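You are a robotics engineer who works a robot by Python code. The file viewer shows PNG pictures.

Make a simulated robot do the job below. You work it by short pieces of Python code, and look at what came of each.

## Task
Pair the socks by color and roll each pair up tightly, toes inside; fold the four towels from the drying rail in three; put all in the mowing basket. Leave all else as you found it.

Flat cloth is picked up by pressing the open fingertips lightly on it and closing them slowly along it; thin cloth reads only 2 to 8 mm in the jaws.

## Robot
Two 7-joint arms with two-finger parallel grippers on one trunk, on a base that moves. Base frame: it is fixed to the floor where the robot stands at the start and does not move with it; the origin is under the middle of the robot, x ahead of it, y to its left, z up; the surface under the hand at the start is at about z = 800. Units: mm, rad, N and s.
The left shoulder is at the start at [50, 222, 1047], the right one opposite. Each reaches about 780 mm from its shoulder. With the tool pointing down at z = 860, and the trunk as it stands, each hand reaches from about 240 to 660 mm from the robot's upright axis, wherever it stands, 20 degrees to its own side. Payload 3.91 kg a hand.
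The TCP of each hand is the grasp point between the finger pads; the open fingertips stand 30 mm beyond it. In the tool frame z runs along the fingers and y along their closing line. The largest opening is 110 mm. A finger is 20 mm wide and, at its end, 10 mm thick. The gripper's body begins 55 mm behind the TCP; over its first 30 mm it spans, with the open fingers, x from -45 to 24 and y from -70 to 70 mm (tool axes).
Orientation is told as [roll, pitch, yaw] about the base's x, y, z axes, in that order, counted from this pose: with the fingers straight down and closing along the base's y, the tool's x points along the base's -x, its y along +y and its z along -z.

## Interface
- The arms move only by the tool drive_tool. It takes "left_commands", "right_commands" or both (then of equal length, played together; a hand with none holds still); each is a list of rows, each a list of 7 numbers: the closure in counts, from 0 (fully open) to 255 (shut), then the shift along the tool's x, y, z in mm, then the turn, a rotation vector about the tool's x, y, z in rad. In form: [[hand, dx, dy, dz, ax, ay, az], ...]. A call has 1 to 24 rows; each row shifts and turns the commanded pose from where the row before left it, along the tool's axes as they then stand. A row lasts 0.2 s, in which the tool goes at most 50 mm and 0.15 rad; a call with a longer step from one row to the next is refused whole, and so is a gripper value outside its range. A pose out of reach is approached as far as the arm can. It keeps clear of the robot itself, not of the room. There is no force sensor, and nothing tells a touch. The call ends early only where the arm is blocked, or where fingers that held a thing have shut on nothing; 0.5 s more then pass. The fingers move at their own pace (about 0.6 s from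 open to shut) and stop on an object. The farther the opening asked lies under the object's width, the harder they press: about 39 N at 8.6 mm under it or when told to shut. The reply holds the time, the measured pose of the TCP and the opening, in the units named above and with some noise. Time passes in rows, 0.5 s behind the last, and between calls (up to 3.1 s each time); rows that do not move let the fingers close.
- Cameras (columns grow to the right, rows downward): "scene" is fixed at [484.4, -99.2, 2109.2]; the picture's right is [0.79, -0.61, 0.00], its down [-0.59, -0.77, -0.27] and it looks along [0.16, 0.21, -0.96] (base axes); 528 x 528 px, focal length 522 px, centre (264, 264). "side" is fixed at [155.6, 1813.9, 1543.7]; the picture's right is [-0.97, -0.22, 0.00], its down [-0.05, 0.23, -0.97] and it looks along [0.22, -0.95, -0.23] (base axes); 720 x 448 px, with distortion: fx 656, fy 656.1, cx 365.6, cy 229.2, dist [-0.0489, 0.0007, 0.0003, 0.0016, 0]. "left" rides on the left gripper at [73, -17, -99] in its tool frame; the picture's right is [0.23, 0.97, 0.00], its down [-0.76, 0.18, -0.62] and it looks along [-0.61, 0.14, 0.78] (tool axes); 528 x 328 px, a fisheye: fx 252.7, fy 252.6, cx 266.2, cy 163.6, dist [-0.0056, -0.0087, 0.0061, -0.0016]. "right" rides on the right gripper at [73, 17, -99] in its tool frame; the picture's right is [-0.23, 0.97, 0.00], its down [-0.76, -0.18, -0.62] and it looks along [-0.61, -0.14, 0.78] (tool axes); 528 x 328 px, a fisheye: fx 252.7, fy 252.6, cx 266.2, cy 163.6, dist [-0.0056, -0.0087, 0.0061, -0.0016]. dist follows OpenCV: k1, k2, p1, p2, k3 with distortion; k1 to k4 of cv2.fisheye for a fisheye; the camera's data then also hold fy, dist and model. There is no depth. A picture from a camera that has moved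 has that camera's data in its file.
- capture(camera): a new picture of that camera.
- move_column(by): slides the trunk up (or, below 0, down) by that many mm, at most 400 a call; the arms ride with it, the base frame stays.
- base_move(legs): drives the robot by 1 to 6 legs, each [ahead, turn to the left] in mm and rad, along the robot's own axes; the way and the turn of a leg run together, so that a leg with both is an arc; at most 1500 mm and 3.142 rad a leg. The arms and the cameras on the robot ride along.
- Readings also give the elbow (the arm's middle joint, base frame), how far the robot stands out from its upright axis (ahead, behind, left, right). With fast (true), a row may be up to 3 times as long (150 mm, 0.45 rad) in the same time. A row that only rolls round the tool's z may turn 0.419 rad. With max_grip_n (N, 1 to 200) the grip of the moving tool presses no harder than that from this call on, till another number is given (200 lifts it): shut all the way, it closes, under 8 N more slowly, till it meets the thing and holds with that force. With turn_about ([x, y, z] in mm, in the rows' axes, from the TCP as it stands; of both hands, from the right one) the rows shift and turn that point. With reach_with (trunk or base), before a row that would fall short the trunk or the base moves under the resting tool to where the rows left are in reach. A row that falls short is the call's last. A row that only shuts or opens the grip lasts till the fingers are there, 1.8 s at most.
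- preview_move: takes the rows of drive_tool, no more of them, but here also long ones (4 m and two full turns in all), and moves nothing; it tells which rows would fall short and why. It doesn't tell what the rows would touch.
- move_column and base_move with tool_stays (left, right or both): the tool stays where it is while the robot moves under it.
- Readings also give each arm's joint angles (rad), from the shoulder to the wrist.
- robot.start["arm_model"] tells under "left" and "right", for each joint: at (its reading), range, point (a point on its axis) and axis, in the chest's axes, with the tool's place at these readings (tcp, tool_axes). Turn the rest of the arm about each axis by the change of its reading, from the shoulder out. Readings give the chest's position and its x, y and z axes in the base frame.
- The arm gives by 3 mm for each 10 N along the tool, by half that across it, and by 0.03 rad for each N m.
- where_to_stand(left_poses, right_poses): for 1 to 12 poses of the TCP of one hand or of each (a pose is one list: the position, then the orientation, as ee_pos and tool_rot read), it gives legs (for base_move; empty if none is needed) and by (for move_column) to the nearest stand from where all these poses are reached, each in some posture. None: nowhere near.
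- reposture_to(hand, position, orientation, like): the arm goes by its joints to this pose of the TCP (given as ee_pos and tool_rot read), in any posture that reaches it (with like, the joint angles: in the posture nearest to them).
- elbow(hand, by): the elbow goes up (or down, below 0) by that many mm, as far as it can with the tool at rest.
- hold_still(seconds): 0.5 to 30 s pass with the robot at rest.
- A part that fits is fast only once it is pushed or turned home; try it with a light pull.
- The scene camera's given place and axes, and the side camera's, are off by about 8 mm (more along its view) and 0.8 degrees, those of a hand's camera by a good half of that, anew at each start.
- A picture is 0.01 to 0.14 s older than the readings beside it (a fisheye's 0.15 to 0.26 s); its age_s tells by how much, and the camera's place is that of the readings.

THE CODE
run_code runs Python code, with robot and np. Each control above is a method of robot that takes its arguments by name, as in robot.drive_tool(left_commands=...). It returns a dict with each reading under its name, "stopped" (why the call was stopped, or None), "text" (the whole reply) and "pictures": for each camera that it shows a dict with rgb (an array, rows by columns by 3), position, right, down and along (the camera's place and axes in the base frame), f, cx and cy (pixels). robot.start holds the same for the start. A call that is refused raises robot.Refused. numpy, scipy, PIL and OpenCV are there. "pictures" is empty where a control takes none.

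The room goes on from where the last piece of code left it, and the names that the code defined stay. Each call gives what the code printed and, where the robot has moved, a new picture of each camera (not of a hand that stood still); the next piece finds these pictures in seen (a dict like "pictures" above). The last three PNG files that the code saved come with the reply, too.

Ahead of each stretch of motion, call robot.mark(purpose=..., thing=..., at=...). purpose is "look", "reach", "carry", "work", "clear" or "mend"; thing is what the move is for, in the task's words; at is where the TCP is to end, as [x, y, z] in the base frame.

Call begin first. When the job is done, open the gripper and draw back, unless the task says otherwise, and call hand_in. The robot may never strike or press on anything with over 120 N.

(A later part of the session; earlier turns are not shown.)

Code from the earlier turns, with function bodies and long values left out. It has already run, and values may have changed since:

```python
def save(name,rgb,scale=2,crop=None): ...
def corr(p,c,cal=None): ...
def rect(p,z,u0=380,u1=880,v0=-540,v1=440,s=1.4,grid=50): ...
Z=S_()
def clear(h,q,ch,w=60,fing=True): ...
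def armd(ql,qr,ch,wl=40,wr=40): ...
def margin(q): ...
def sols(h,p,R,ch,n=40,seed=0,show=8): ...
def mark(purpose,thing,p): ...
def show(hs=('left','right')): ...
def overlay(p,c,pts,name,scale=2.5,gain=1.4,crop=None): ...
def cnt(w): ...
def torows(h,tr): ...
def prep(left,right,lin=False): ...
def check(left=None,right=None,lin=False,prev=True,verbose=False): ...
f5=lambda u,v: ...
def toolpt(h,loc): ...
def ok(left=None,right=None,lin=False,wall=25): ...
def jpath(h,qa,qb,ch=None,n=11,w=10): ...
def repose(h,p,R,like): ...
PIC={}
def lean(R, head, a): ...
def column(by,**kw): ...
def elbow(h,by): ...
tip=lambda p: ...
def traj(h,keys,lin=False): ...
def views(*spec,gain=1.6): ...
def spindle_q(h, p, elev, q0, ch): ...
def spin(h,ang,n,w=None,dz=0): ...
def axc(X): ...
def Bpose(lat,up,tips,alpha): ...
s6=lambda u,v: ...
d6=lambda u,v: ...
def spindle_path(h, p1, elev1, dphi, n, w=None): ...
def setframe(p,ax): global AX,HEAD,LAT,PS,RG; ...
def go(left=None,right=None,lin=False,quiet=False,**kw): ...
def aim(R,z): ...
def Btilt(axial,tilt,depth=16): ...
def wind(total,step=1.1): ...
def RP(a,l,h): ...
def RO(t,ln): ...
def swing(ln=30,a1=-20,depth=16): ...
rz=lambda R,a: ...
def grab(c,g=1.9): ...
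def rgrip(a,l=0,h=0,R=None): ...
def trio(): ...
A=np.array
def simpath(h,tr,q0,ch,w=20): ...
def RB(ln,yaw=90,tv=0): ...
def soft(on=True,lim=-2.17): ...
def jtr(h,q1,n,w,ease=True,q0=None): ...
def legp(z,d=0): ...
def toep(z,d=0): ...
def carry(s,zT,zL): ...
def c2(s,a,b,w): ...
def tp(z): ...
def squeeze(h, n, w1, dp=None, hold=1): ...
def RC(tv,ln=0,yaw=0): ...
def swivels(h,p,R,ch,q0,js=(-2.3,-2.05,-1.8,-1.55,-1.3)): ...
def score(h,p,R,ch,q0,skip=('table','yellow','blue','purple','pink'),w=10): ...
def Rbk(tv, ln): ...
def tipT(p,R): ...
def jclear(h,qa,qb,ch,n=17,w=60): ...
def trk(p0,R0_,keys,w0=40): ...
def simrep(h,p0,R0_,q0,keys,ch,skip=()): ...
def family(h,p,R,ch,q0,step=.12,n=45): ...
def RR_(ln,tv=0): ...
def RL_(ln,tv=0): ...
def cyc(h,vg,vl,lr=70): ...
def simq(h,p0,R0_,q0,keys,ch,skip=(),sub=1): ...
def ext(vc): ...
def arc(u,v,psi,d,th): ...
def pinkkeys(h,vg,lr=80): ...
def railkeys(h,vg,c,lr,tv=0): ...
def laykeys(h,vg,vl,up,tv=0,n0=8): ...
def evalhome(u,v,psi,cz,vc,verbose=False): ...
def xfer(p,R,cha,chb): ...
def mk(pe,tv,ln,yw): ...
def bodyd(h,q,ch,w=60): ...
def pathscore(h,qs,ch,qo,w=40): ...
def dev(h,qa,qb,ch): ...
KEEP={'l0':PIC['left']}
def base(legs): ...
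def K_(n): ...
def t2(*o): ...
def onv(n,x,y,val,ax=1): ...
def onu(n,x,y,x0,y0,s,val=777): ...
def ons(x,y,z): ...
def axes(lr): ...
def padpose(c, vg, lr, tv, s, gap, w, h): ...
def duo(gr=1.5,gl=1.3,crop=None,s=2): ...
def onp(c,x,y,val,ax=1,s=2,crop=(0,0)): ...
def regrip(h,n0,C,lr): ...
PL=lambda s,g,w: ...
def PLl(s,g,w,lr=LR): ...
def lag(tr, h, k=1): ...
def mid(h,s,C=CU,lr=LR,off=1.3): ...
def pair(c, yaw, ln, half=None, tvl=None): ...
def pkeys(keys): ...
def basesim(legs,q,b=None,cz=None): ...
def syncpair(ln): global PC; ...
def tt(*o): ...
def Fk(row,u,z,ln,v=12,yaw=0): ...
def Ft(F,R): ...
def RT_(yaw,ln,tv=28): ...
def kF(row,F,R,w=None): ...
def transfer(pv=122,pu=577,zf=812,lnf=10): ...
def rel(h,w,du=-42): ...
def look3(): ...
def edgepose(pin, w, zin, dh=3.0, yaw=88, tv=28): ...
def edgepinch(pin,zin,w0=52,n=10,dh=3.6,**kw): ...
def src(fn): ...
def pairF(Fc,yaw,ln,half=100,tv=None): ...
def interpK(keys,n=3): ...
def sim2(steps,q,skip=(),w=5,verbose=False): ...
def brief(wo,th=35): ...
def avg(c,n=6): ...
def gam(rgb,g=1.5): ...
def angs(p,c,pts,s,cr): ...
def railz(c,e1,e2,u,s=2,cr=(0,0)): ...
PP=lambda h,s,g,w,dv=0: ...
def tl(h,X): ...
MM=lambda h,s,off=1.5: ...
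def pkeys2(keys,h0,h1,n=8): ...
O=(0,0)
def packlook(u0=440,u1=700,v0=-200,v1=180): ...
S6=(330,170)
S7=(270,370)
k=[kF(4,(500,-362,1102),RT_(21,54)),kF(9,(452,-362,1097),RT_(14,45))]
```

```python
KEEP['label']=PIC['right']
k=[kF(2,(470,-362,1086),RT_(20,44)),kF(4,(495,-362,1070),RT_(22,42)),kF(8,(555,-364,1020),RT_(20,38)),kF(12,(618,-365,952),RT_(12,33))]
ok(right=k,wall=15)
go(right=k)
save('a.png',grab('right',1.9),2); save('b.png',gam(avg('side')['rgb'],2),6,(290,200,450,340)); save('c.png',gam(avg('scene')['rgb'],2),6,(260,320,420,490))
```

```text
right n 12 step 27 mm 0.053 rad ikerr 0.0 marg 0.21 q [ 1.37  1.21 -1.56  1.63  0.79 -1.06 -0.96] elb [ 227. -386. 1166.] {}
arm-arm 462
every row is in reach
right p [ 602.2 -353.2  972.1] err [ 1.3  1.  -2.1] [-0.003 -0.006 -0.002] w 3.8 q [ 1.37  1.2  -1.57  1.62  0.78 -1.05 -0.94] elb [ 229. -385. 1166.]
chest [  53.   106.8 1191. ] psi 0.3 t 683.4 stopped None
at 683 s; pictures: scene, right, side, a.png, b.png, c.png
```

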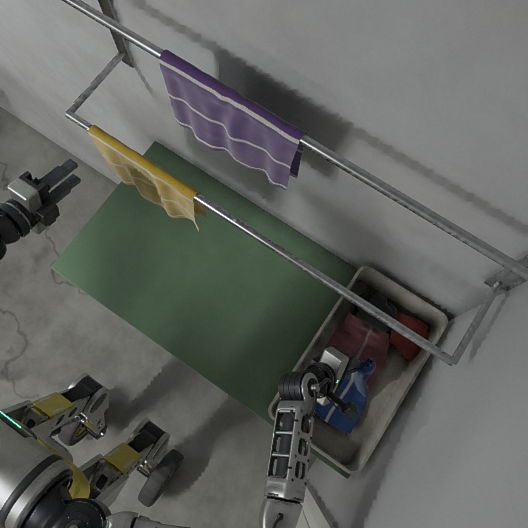

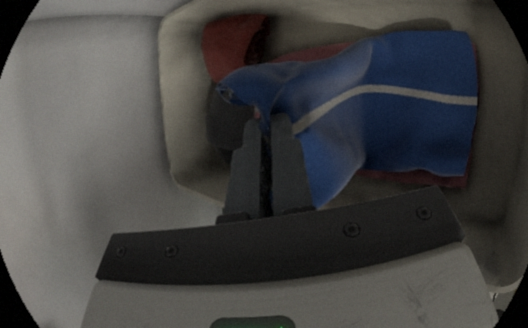

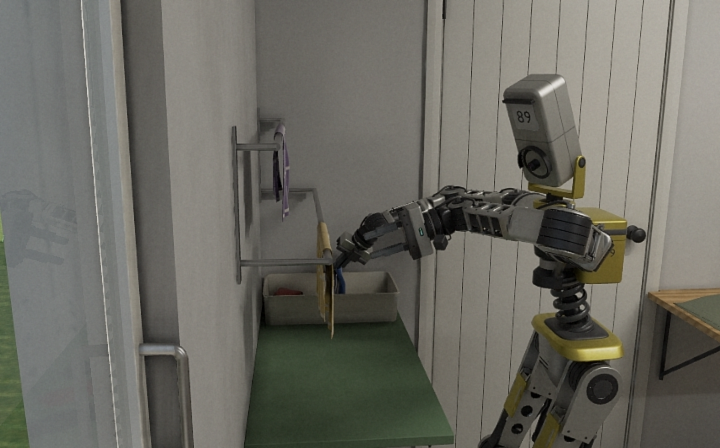

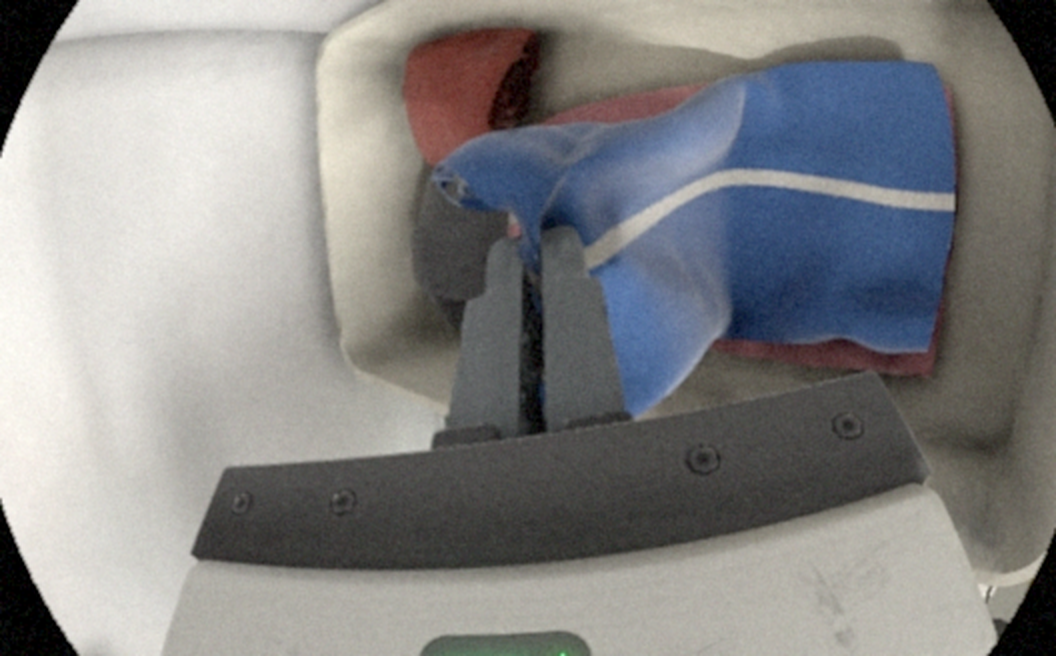

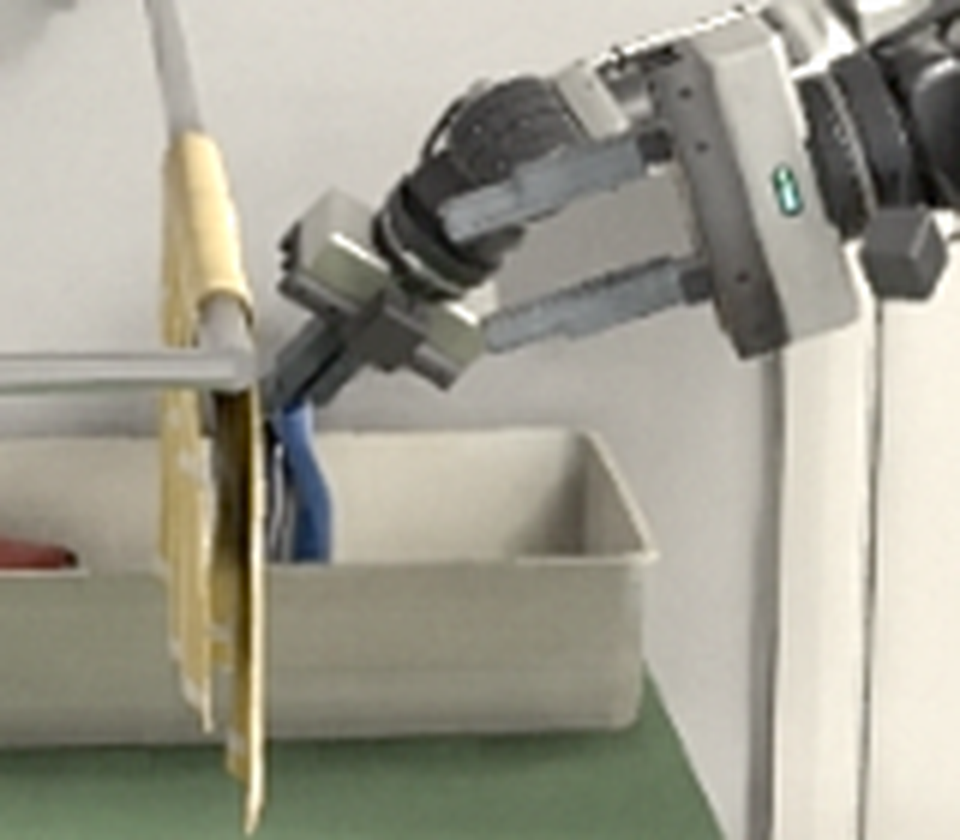

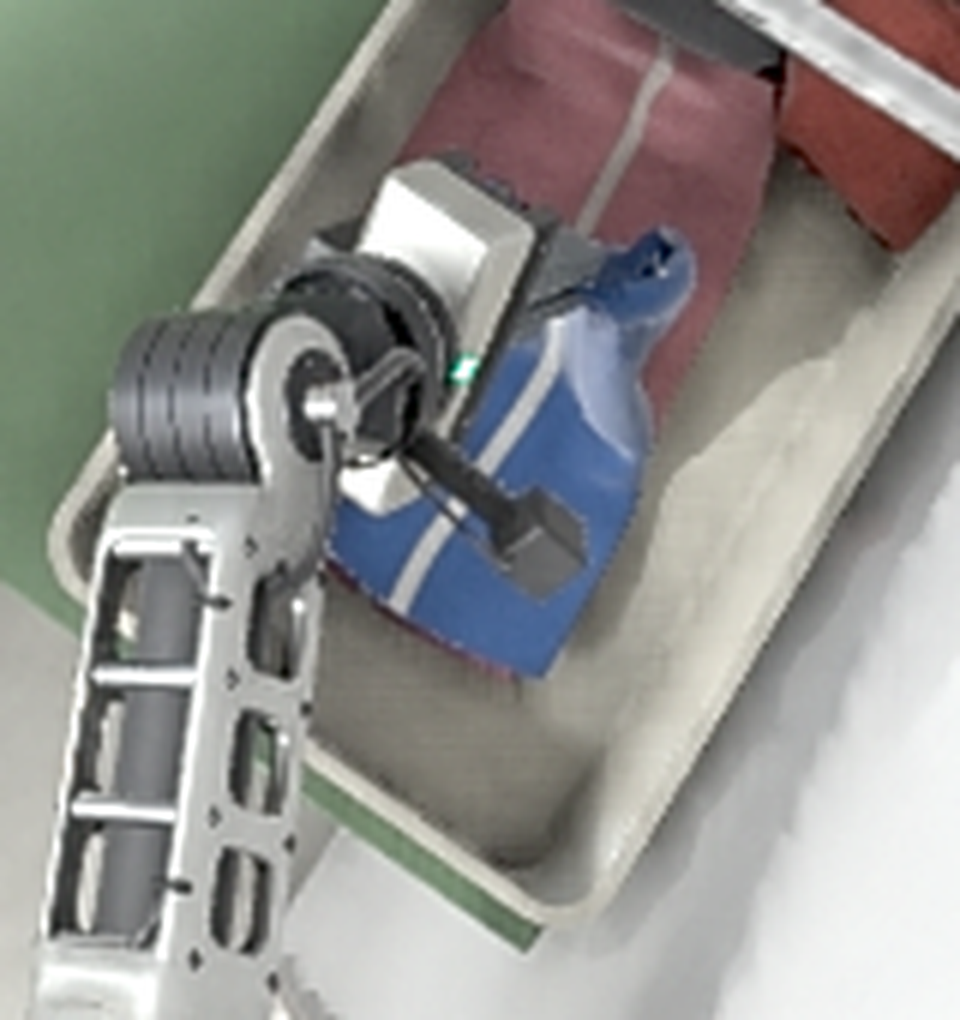

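```python
k=[kF(4,(672,-368,896),RT_(5,29,26),0),kF(8,(712,-369,854),RT_(0,28,22),0),kF(10,(726,-369,840),RT_(0,30,19),0)]
ok(right=k,wall=15)
go(right=k)
save('a.png',grab('right',1.9),2); save('c.png',gam(avg('scene')['rgb'],2),6,(280,280,440,460))
```

```text
right n 10 step 22 mm 0.032 rad ikerr 0.0 marg 0.51 q [ 1.23  0.59 -1.51  0.54  1.09 -0.78 -1.29] elb [ 349. -264. 1107.] {'basket': (22, 10)}
arm-arm 410
every row is in reach
right p [ 712.9 -358.8  863.4] err [ 1.1  0.4 -1.2] [-0.004 -0.008 -0.001] w 3.8 q [ 1.22  0.59 -1.47  0.53  1.06 -0.78 -1.29] elb [ 348. -262. 1104.]
chest [  52.9  106.8 1191. ] psi 0.3 t 685.9 stopped None
at 686 s; pictures: scene, right, side, a.png, c.png
```

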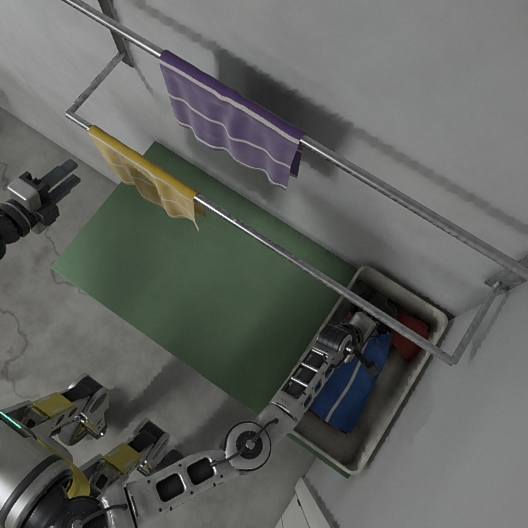

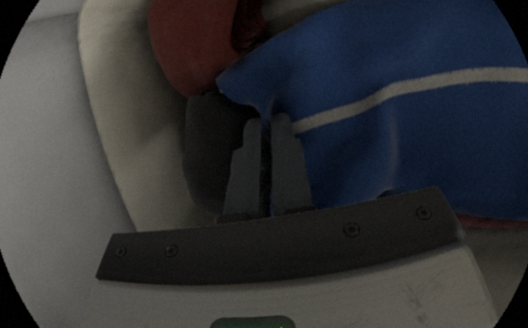

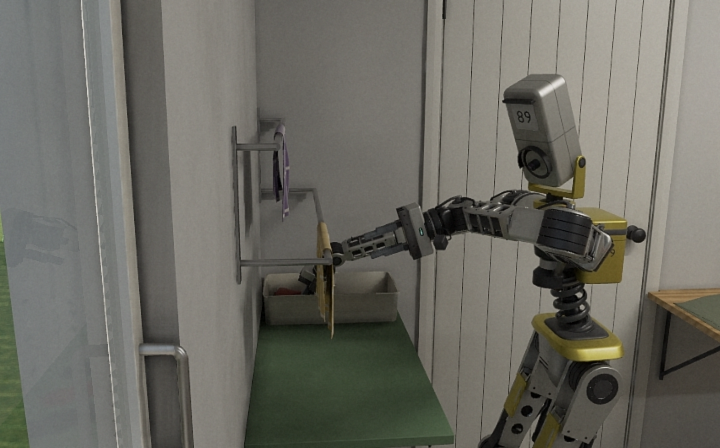

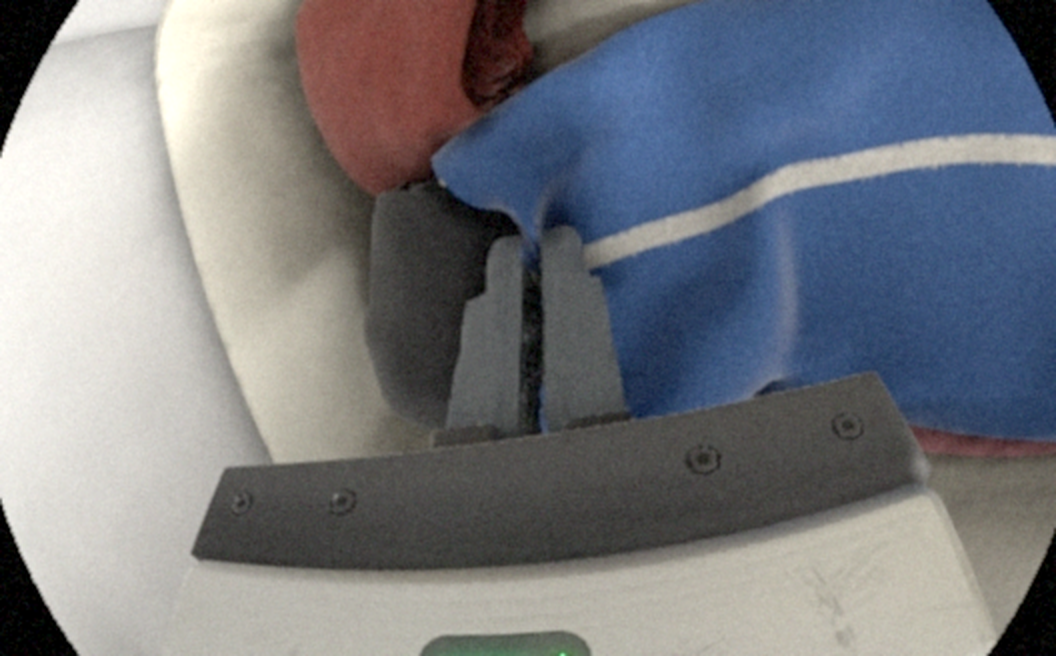

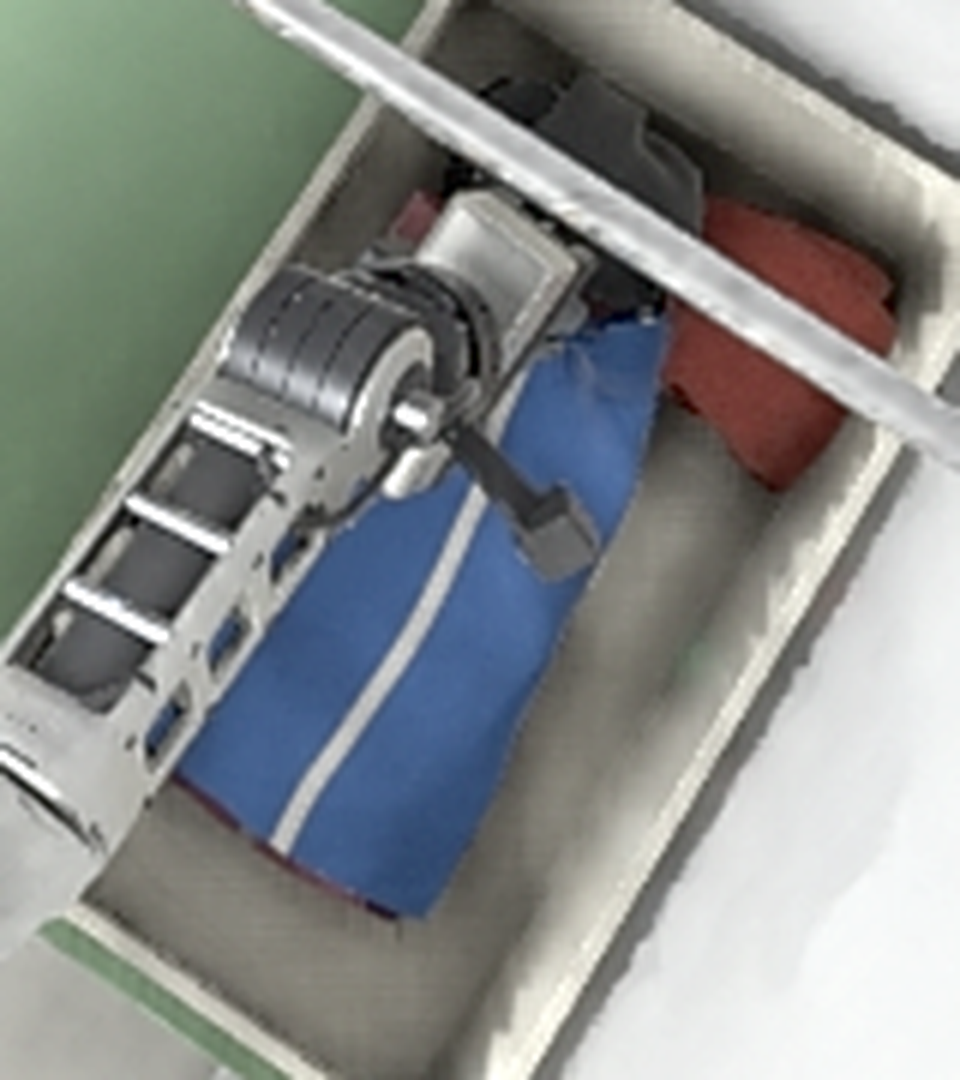

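```python
k=[kF(2,(737,-370,842),RT_(-3,35,17),0),kF(4,(741,-370,845),RT_(-3,39,16),16),kF(6,(752,-370,853),RT_(-2,42,15),26),kF(8,(760,-369,868),RT_(0,44,15),28),kF(10,(745,-366,900),RT_(0,44,14),28)]
tr=traj('right',k); ok(right=tr,wall=15)
mark('clear','blue towel',k[-1][1]); go(right=tr)
save('a.png',grab('right',1.9),2); save('c.png',gam(avg('scene')['rgb'],2),6,(280,280,440,460))
```

```text
right n 10 step 18 mm 0.049 rad ikerr 0.1 marg 0.50 q [ 1.25  0.8  -1.45  0.87  0.97 -0.65 -1.1 ] elb [ 316. -313. 1122.] {'basket': (20, 3)}
arm-arm 410
every row is in reach
right p [ 725.4 -358.2  919.7] err [ 0.6  0.6 -1.2] [ 0.    -0.004  0.001] w 28.5 q [ 1.26  0.8  -1.5   0.87  0.99 -0.63 -1.08] elb [ 317. -313. 1125.]
chest [  53.   106.7 1190.2] psi 0.3 t 688.5 stopped None
at 688 s; pictures: scene, right, side, a.png, c.png
```

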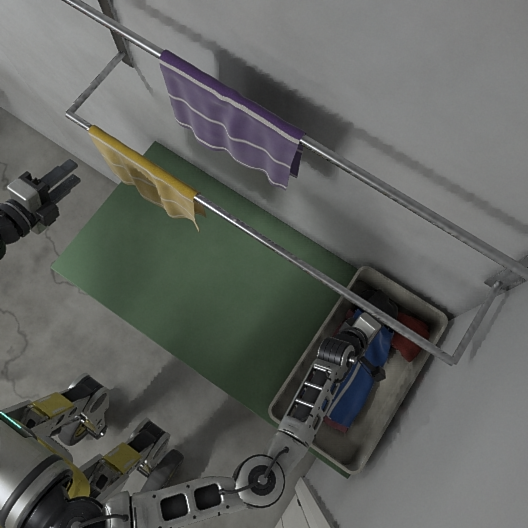

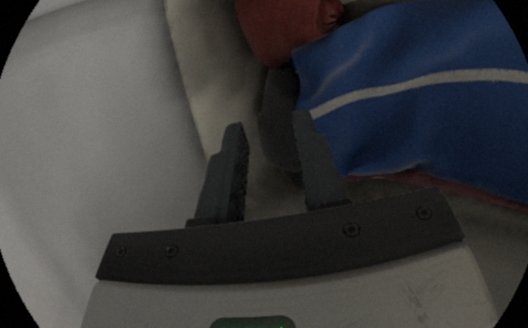

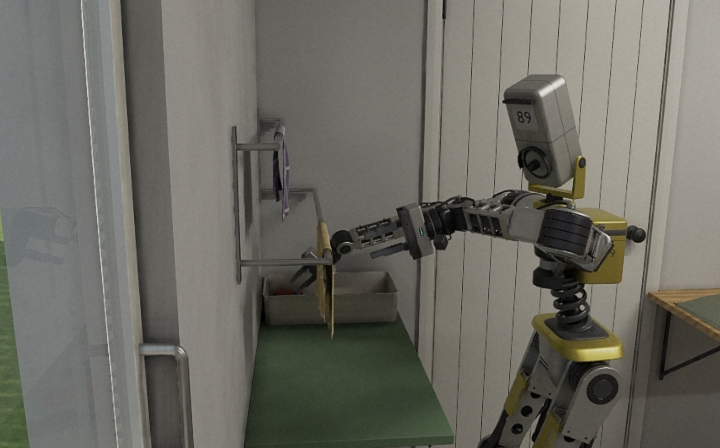

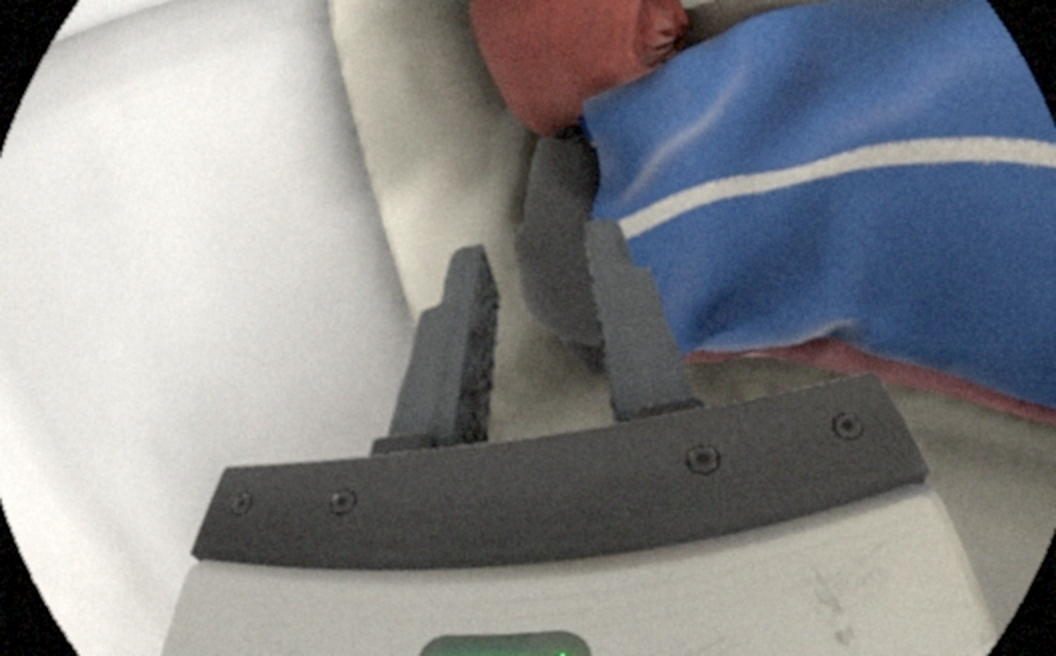

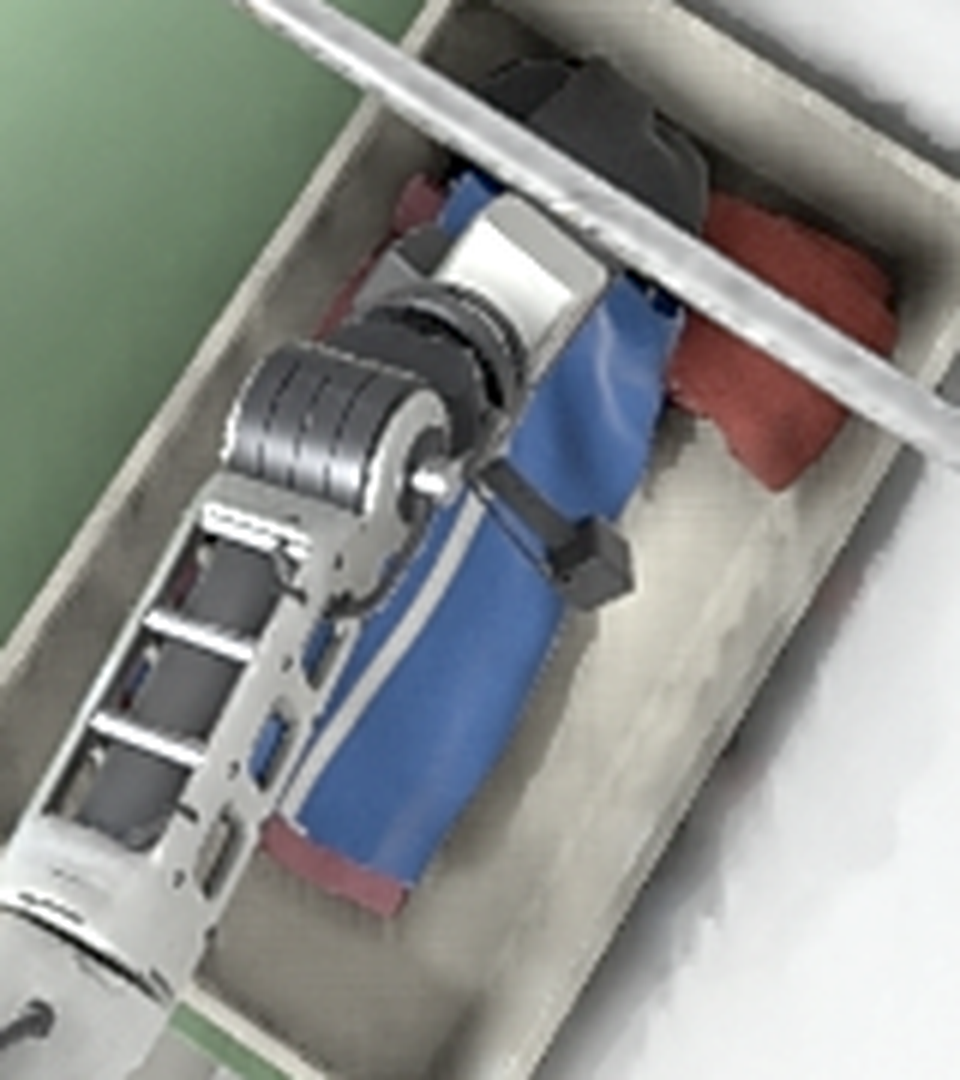

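```python
save('a.png',gam(avg('left')['rgb'],1.4),2)
print('Y',[onp('left',x,y,669,0) for x,y in((604,119),(414,62),(265,35))],'top',onp('left',630,130,679,0))
railz('left',[(622,10),(598,110)],[(657,10),(627,118)],679)
LR=76; VG={'right':105,'left':305}; TV={'right':-4,'left':0}; CH={'right':(679.,1190.0),'left':(679.,1190.2)}
KR=[kF(4,(665,-345,965),RT_(0,48,12),30),kF(9,(585,-215,1090),RT_(0,62,3),34),(15,*PP('right',-85,8,36,-55)),(20,*PP('right',-32,18,36))]
KL=[(12,Z.cp['left']+A([0,0,.1]),None,None),(20,*PP('left',-32,18,36))]
check(KL,KR)
qs={'left':simpath('left',traj('left',KL),Z.q['left'],Z.chest)[0],'right':simpath('right',traj('right',KR),Z.q['right'],Z.chest)[0]}
vc=12
K2=[((648,205,1196),0,76),((640,205,1200),0,76),((575,195,1255),0,72),((534,175,1304),0,66),((503,140,1310),0,58),((494,50,1170),0,44),((504,vc,1031),0,33),((621,vc,915),0,35),((568,vc,861),0,46),((524,vc,819),0,55)]
q,wo=sim2([(Z.chest,pairF(x[:3],x[3],x[4],tv=TV)) for x in interpK(K2)],qs,skip=('yellow',)); print(brief(wo),q)
```

```text
Y [array([ 669. ,  334.9, 1190.1]), array([ 669. ,  337.2, 1098. ]), array([669. , 339.1, 998.1])] top [ 679.   331.8 1201.3]
left by radius 721.2 1186.1 z at u 1190.8
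left n 20 step 10 mm 0.009 rad ikerr 0.1 marg 0.26 q [ 2.05  0.89 -1.92  2.05  0.49 -1.07 -0.01] elb [ 283.  550. 1276.] {'rail': (27, 20), 'yellow': (17, 20)}
right n 20 step 58 mm 0.058 rad ikerr 0.0 marg 0.24 q [ 1.59  0.33 -1.39  1.81  0.33 -1.47 -0.19] elb [ 393. -191. 1198.] {'rail': (26, 20), 'yellow': (17, 20)}
arm-arm 115
every row is in reach
{'r_m': (np.float64(0.07), 6), 'r_table': (11, 23), 'r_rail': (21, 0), 'r_body': (30, 7), 'l_m': (np.float64(0.22), 23), 'l_table': (11, 23), 'l_rail': (22, 0), 'l_body': (33, 7)} {'left': array([ 1.44955375,  0.00698877, -2.34159833,  1.74594393,  0.34175859, -1.39364117,  0.76668597]), 'right': array([ 0.58694576,  0.94744736, -1.34594011,  2.02879807, -0.21471139, -0.98921743, -0.02237067])}
at 688 s; pictures: scene, side, a.png
```

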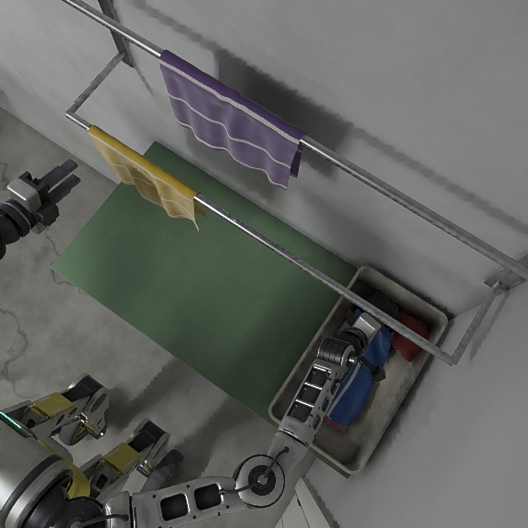

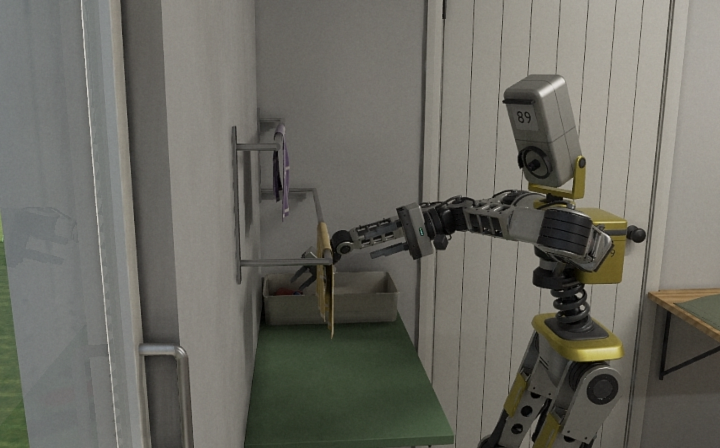

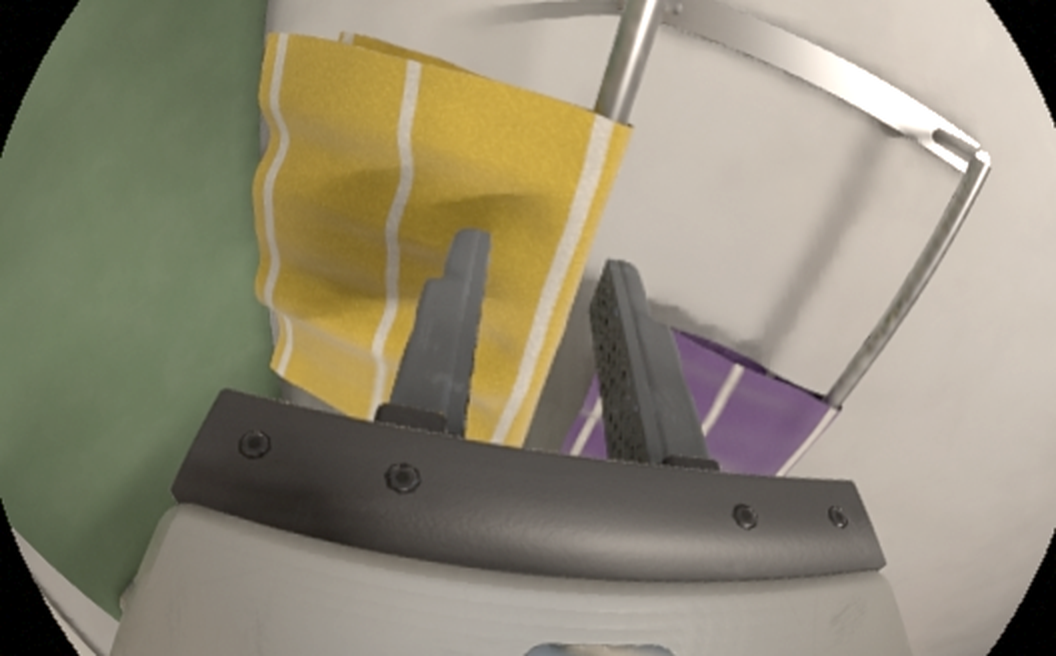

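```python
KR=[kF(4,(668,-345,962),RT_(0,48,12),30),kF(9,(590,-225,1080),RT_(0,62,3),34),(17,*PP('right',-85,8,36,-50)),(22,*PP('right',-32,18,36))]
KL=[(14,Z.cp['left']+A([0,0,.1]),None,None),(22,*PP('left',-32,18,36))]
ok(KL,KR)
mark('reach','yellow towel',PP('right',2,10,26)[0])
go(KL,KR)
duo(); save('c.png',np.clip(rect(corr(avg('scene',10),'scene'),818,410,850,-510,-250,2.6,50)*1.25,0,255).astype(np.uint8),1)
```

```text
left n 22 step 10 mm 0.009 rad ikerr 0.1 marg 0.26 q [ 2.05  0.89 -1.92  2.05  0.49 -1.07 -0.01] elb [ 283.  550. 1276.] {'rail': (27, 22), 'yellow': (17, 22)}
right n 22 step 45 mm 0.058 rad ikerr 0.0 marg 0.25 q [ 1.58  0.33 -1.39  1.81  0.33 -1.47 -0.2 ] elb [ 393. -191. 1198.] {'rail': (26, 22), 'yellow': (17, 22)}
arm-arm 115
every row is in reach
left p [ 618.6  304.6 1204.5] err [-0.2 -0.4 -0.7] [ 0.003  0.001 -0.005] w 36.9 q [ 2.05  0.89 -1.93  2.05  0.49 -1.07 -0.01] elb [ 283.  550. 1278.]
right p [ 619.2  104.6 1201.9] err [ 0.3  1.7 -3.1] [ 0.    -0.001 -0.003] w 35.3 q [ 1.56  0.32 -1.37  1.8   0.3  -1.48 -0.21] elb [ 393. -188. 1191.]
chest [  53.   106.8 1190.9] psi 0.3 t 693.3 stopped None
at 693 s; pictures: scene, right, left, side, a.png, b.png, c.png
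```

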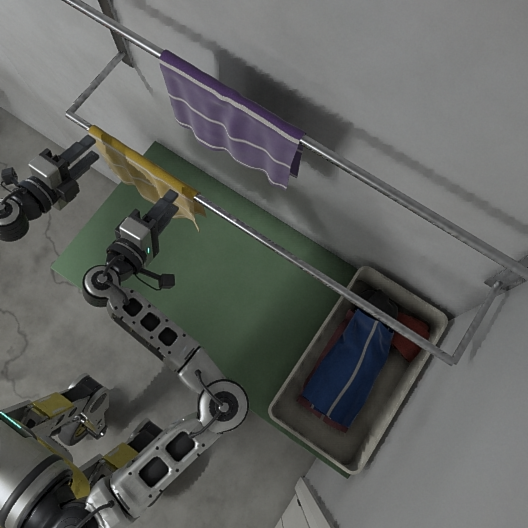

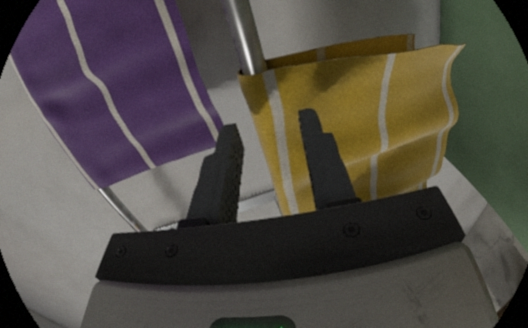

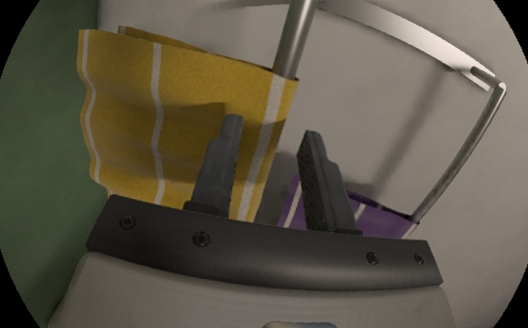

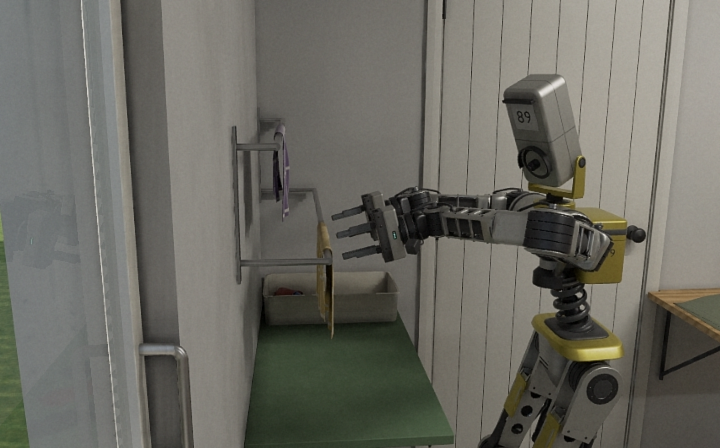

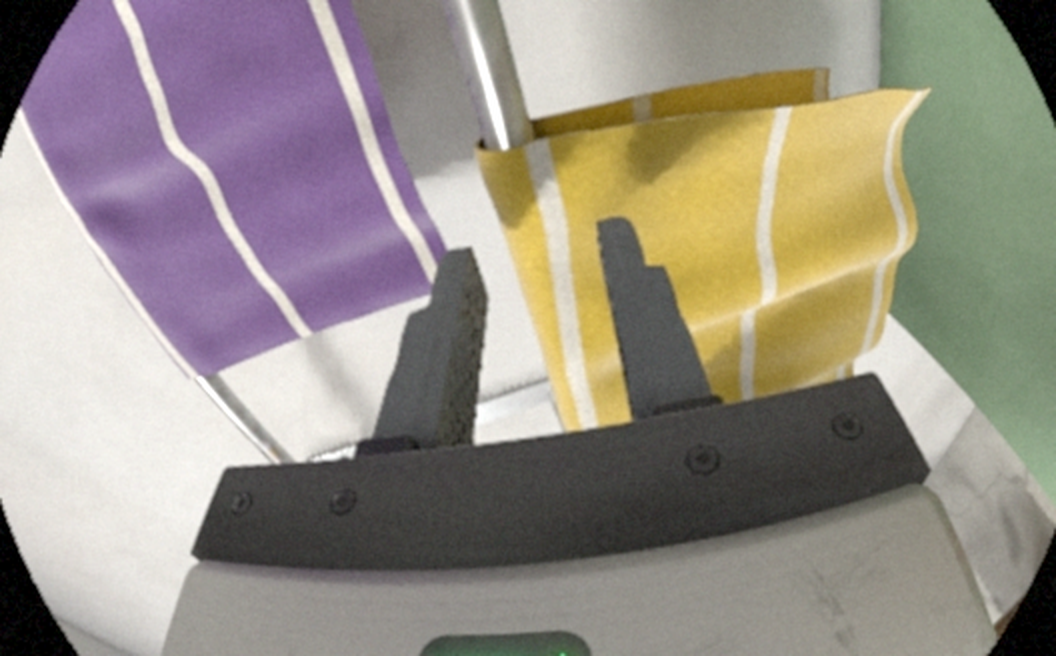

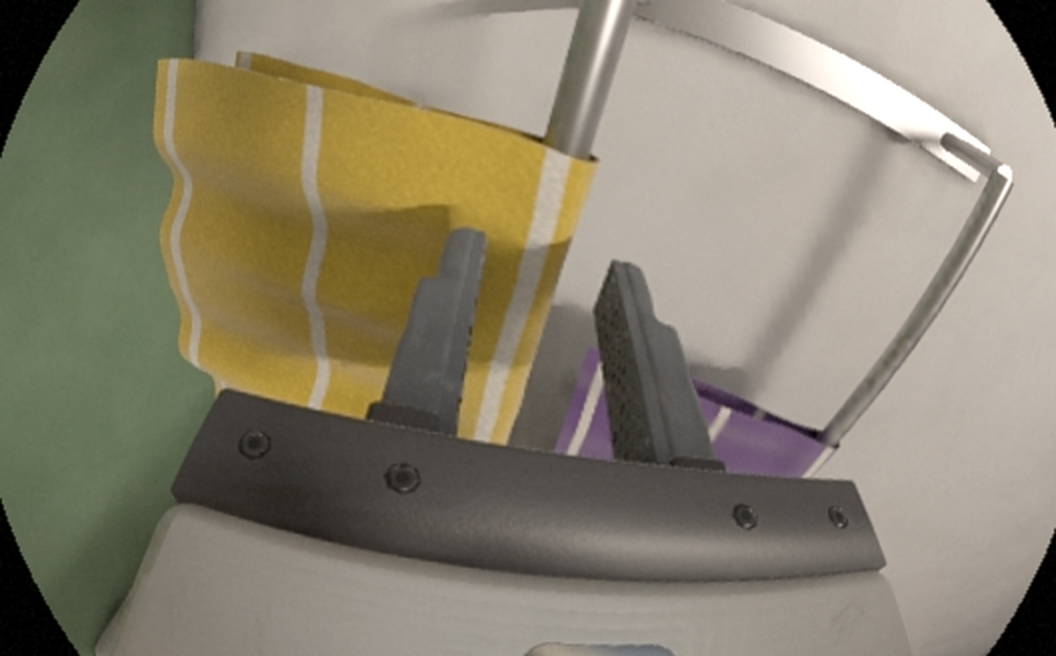

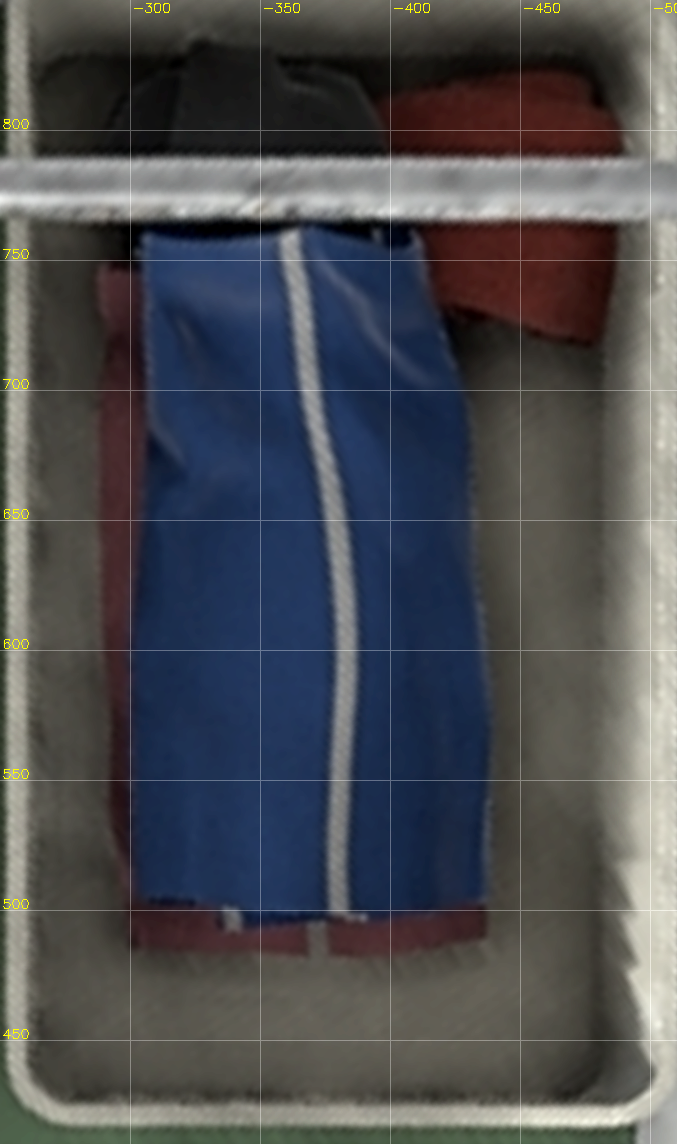

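```python
print('R',[onp('right',x,y,669,0) for x,y in((537,142),(783,108),(930,89))],'top',onp('right',477,147,679,0))
print('L',[onp('left',x,y,669,0) for x,y in((556,152),(315,87),(160,59))])
railz('right',[(452,15),(481,125)],[(500,15),(527,115)],679); railz('left',[(580,10),(548,128)],[(632,10),(593,140)],679)
CH={'right':(679.,1190.6),'left':(679.,1189.6)}
K={h:[(3,*PP(h,-3,17,32)),(4,*PP(h,1,14,27)),(5,*PP(h,2,9.5,26)),(6,*PP(h,7,9.5,26))] for h in VG}
check(K['left'],K['right'],prev=False)
go(K['left'],K['right'],lin=True)
```

```text
R [array([ 669. ,   80. , 1180.7]), array([ 669. ,   90. , 1085.2]), array([669. ,  92.7, 985.5])] top [ 679.    79.1 1198.5]
L [array([ 669. ,  335. , 1189.7]), array([ 669. ,  337.6, 1098.5]), array([ 669. ,  341.7, 1003.3])]
right by radius 696.7 1185.1 z at u 1187.3
left by radius 687.6 1190.6 z at u 1191.5
left n 6 step 12 mm 0.000 rad ikerr 0.0 marg 0.50 q [ 1.99  0.82 -1.94  1.9   0.45 -0.99  0.  ] elb [ 301.  536. 1272.] {'rail': (0, 4), 'yellow': (-21, 6)}
right n 6 step 11 mm 0.000 rad ikerr 0.0 marg 0.56 q [ 1.54  0.3  -1.38  1.67  0.29 -1.35 -0.23] elb [ 395. -183. 1187.] {'rail': (-1, 4), 'yellow': (-21, 6)}
arm-arm 115
left p [ 655.2  303.9 1191.5] err [-0.6 -1.1 -0.3] [ 0.004 -0.006 -0.005] w 26.2 q [ 1.98  0.83 -1.92  1.9   0.44 -0.99 -0.  ] elb [ 302.  536. 1269.]
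right p [ 655.2  104.1 1191.6] err [-0.7  1.2 -1.2] [ 0.001 -0.008 -0.005] w 25.8 q [ 1.53  0.3  -1.38  1.66  0.27 -1.36 -0.23] elb [ 395. -182. 1184.]
chest [  52.5  106.7 1190.9] psi 0.3 t 695.1 stopped None
at 695 s; pictures: scene, right, left, side
```

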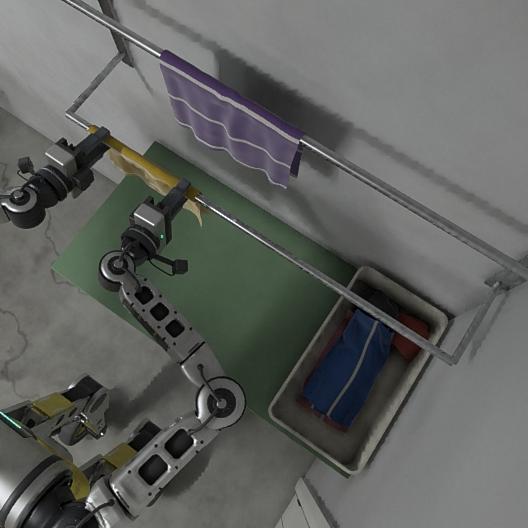

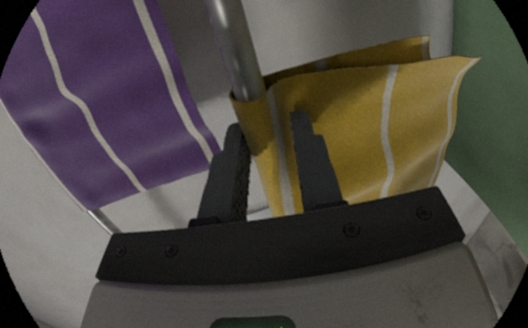

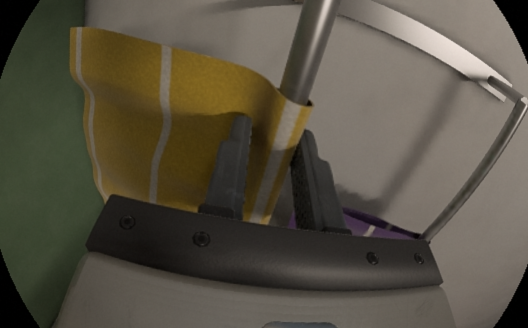

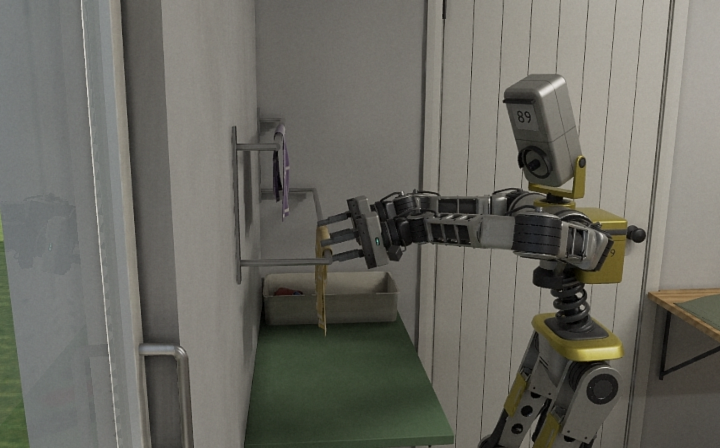

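```python
CH={'right':(679.,1190.4),'left':(679.,1188.9)}; S1={'left':41,'right':46}
K={h:[(1,*PP(h,12,9.5,26)),(5,*PP(h,S1[h],9.5,26))] for h in VG}
mark('work','yellow towel',K['right'][-1][1])
go(K['left'],K['right'],lin=True)
save('a.png',gam(avg('right')['rgb'],1.7),7,(210,60,340,200)); save('b.png',gam(avg('left')['rgb'],1.5),7,(210,60,340,200)); save('c.png',gam(avg('scene')['rgb'],1.5),7,(75,100,235,240))
```

```text
left p [ 687.1  304.2 1183.7] err [-1.7 -0.8  0.9] [ 0.003 -0.002 -0.005] w 26.2 q [ 1.92  0.76 -1.92  1.76  0.43 -0.91 -0.01] elb [ 317.  523. 1265.]
right p [ 692.3  103.8 1182.5] err [-1.5  0.9 -0.6] [ 0.    -0.005 -0.005] w 25.8 q [ 1.53  0.26 -1.4   1.5   0.26 -1.23 -0.24] elb [ 397. -171. 1183.]
chest [  52.2  106.7 1191.9] psi 0.3 t 697.4 stopped None
at 699 s; pictures: scene, right, left, side, a.png, b.png, c.png
```

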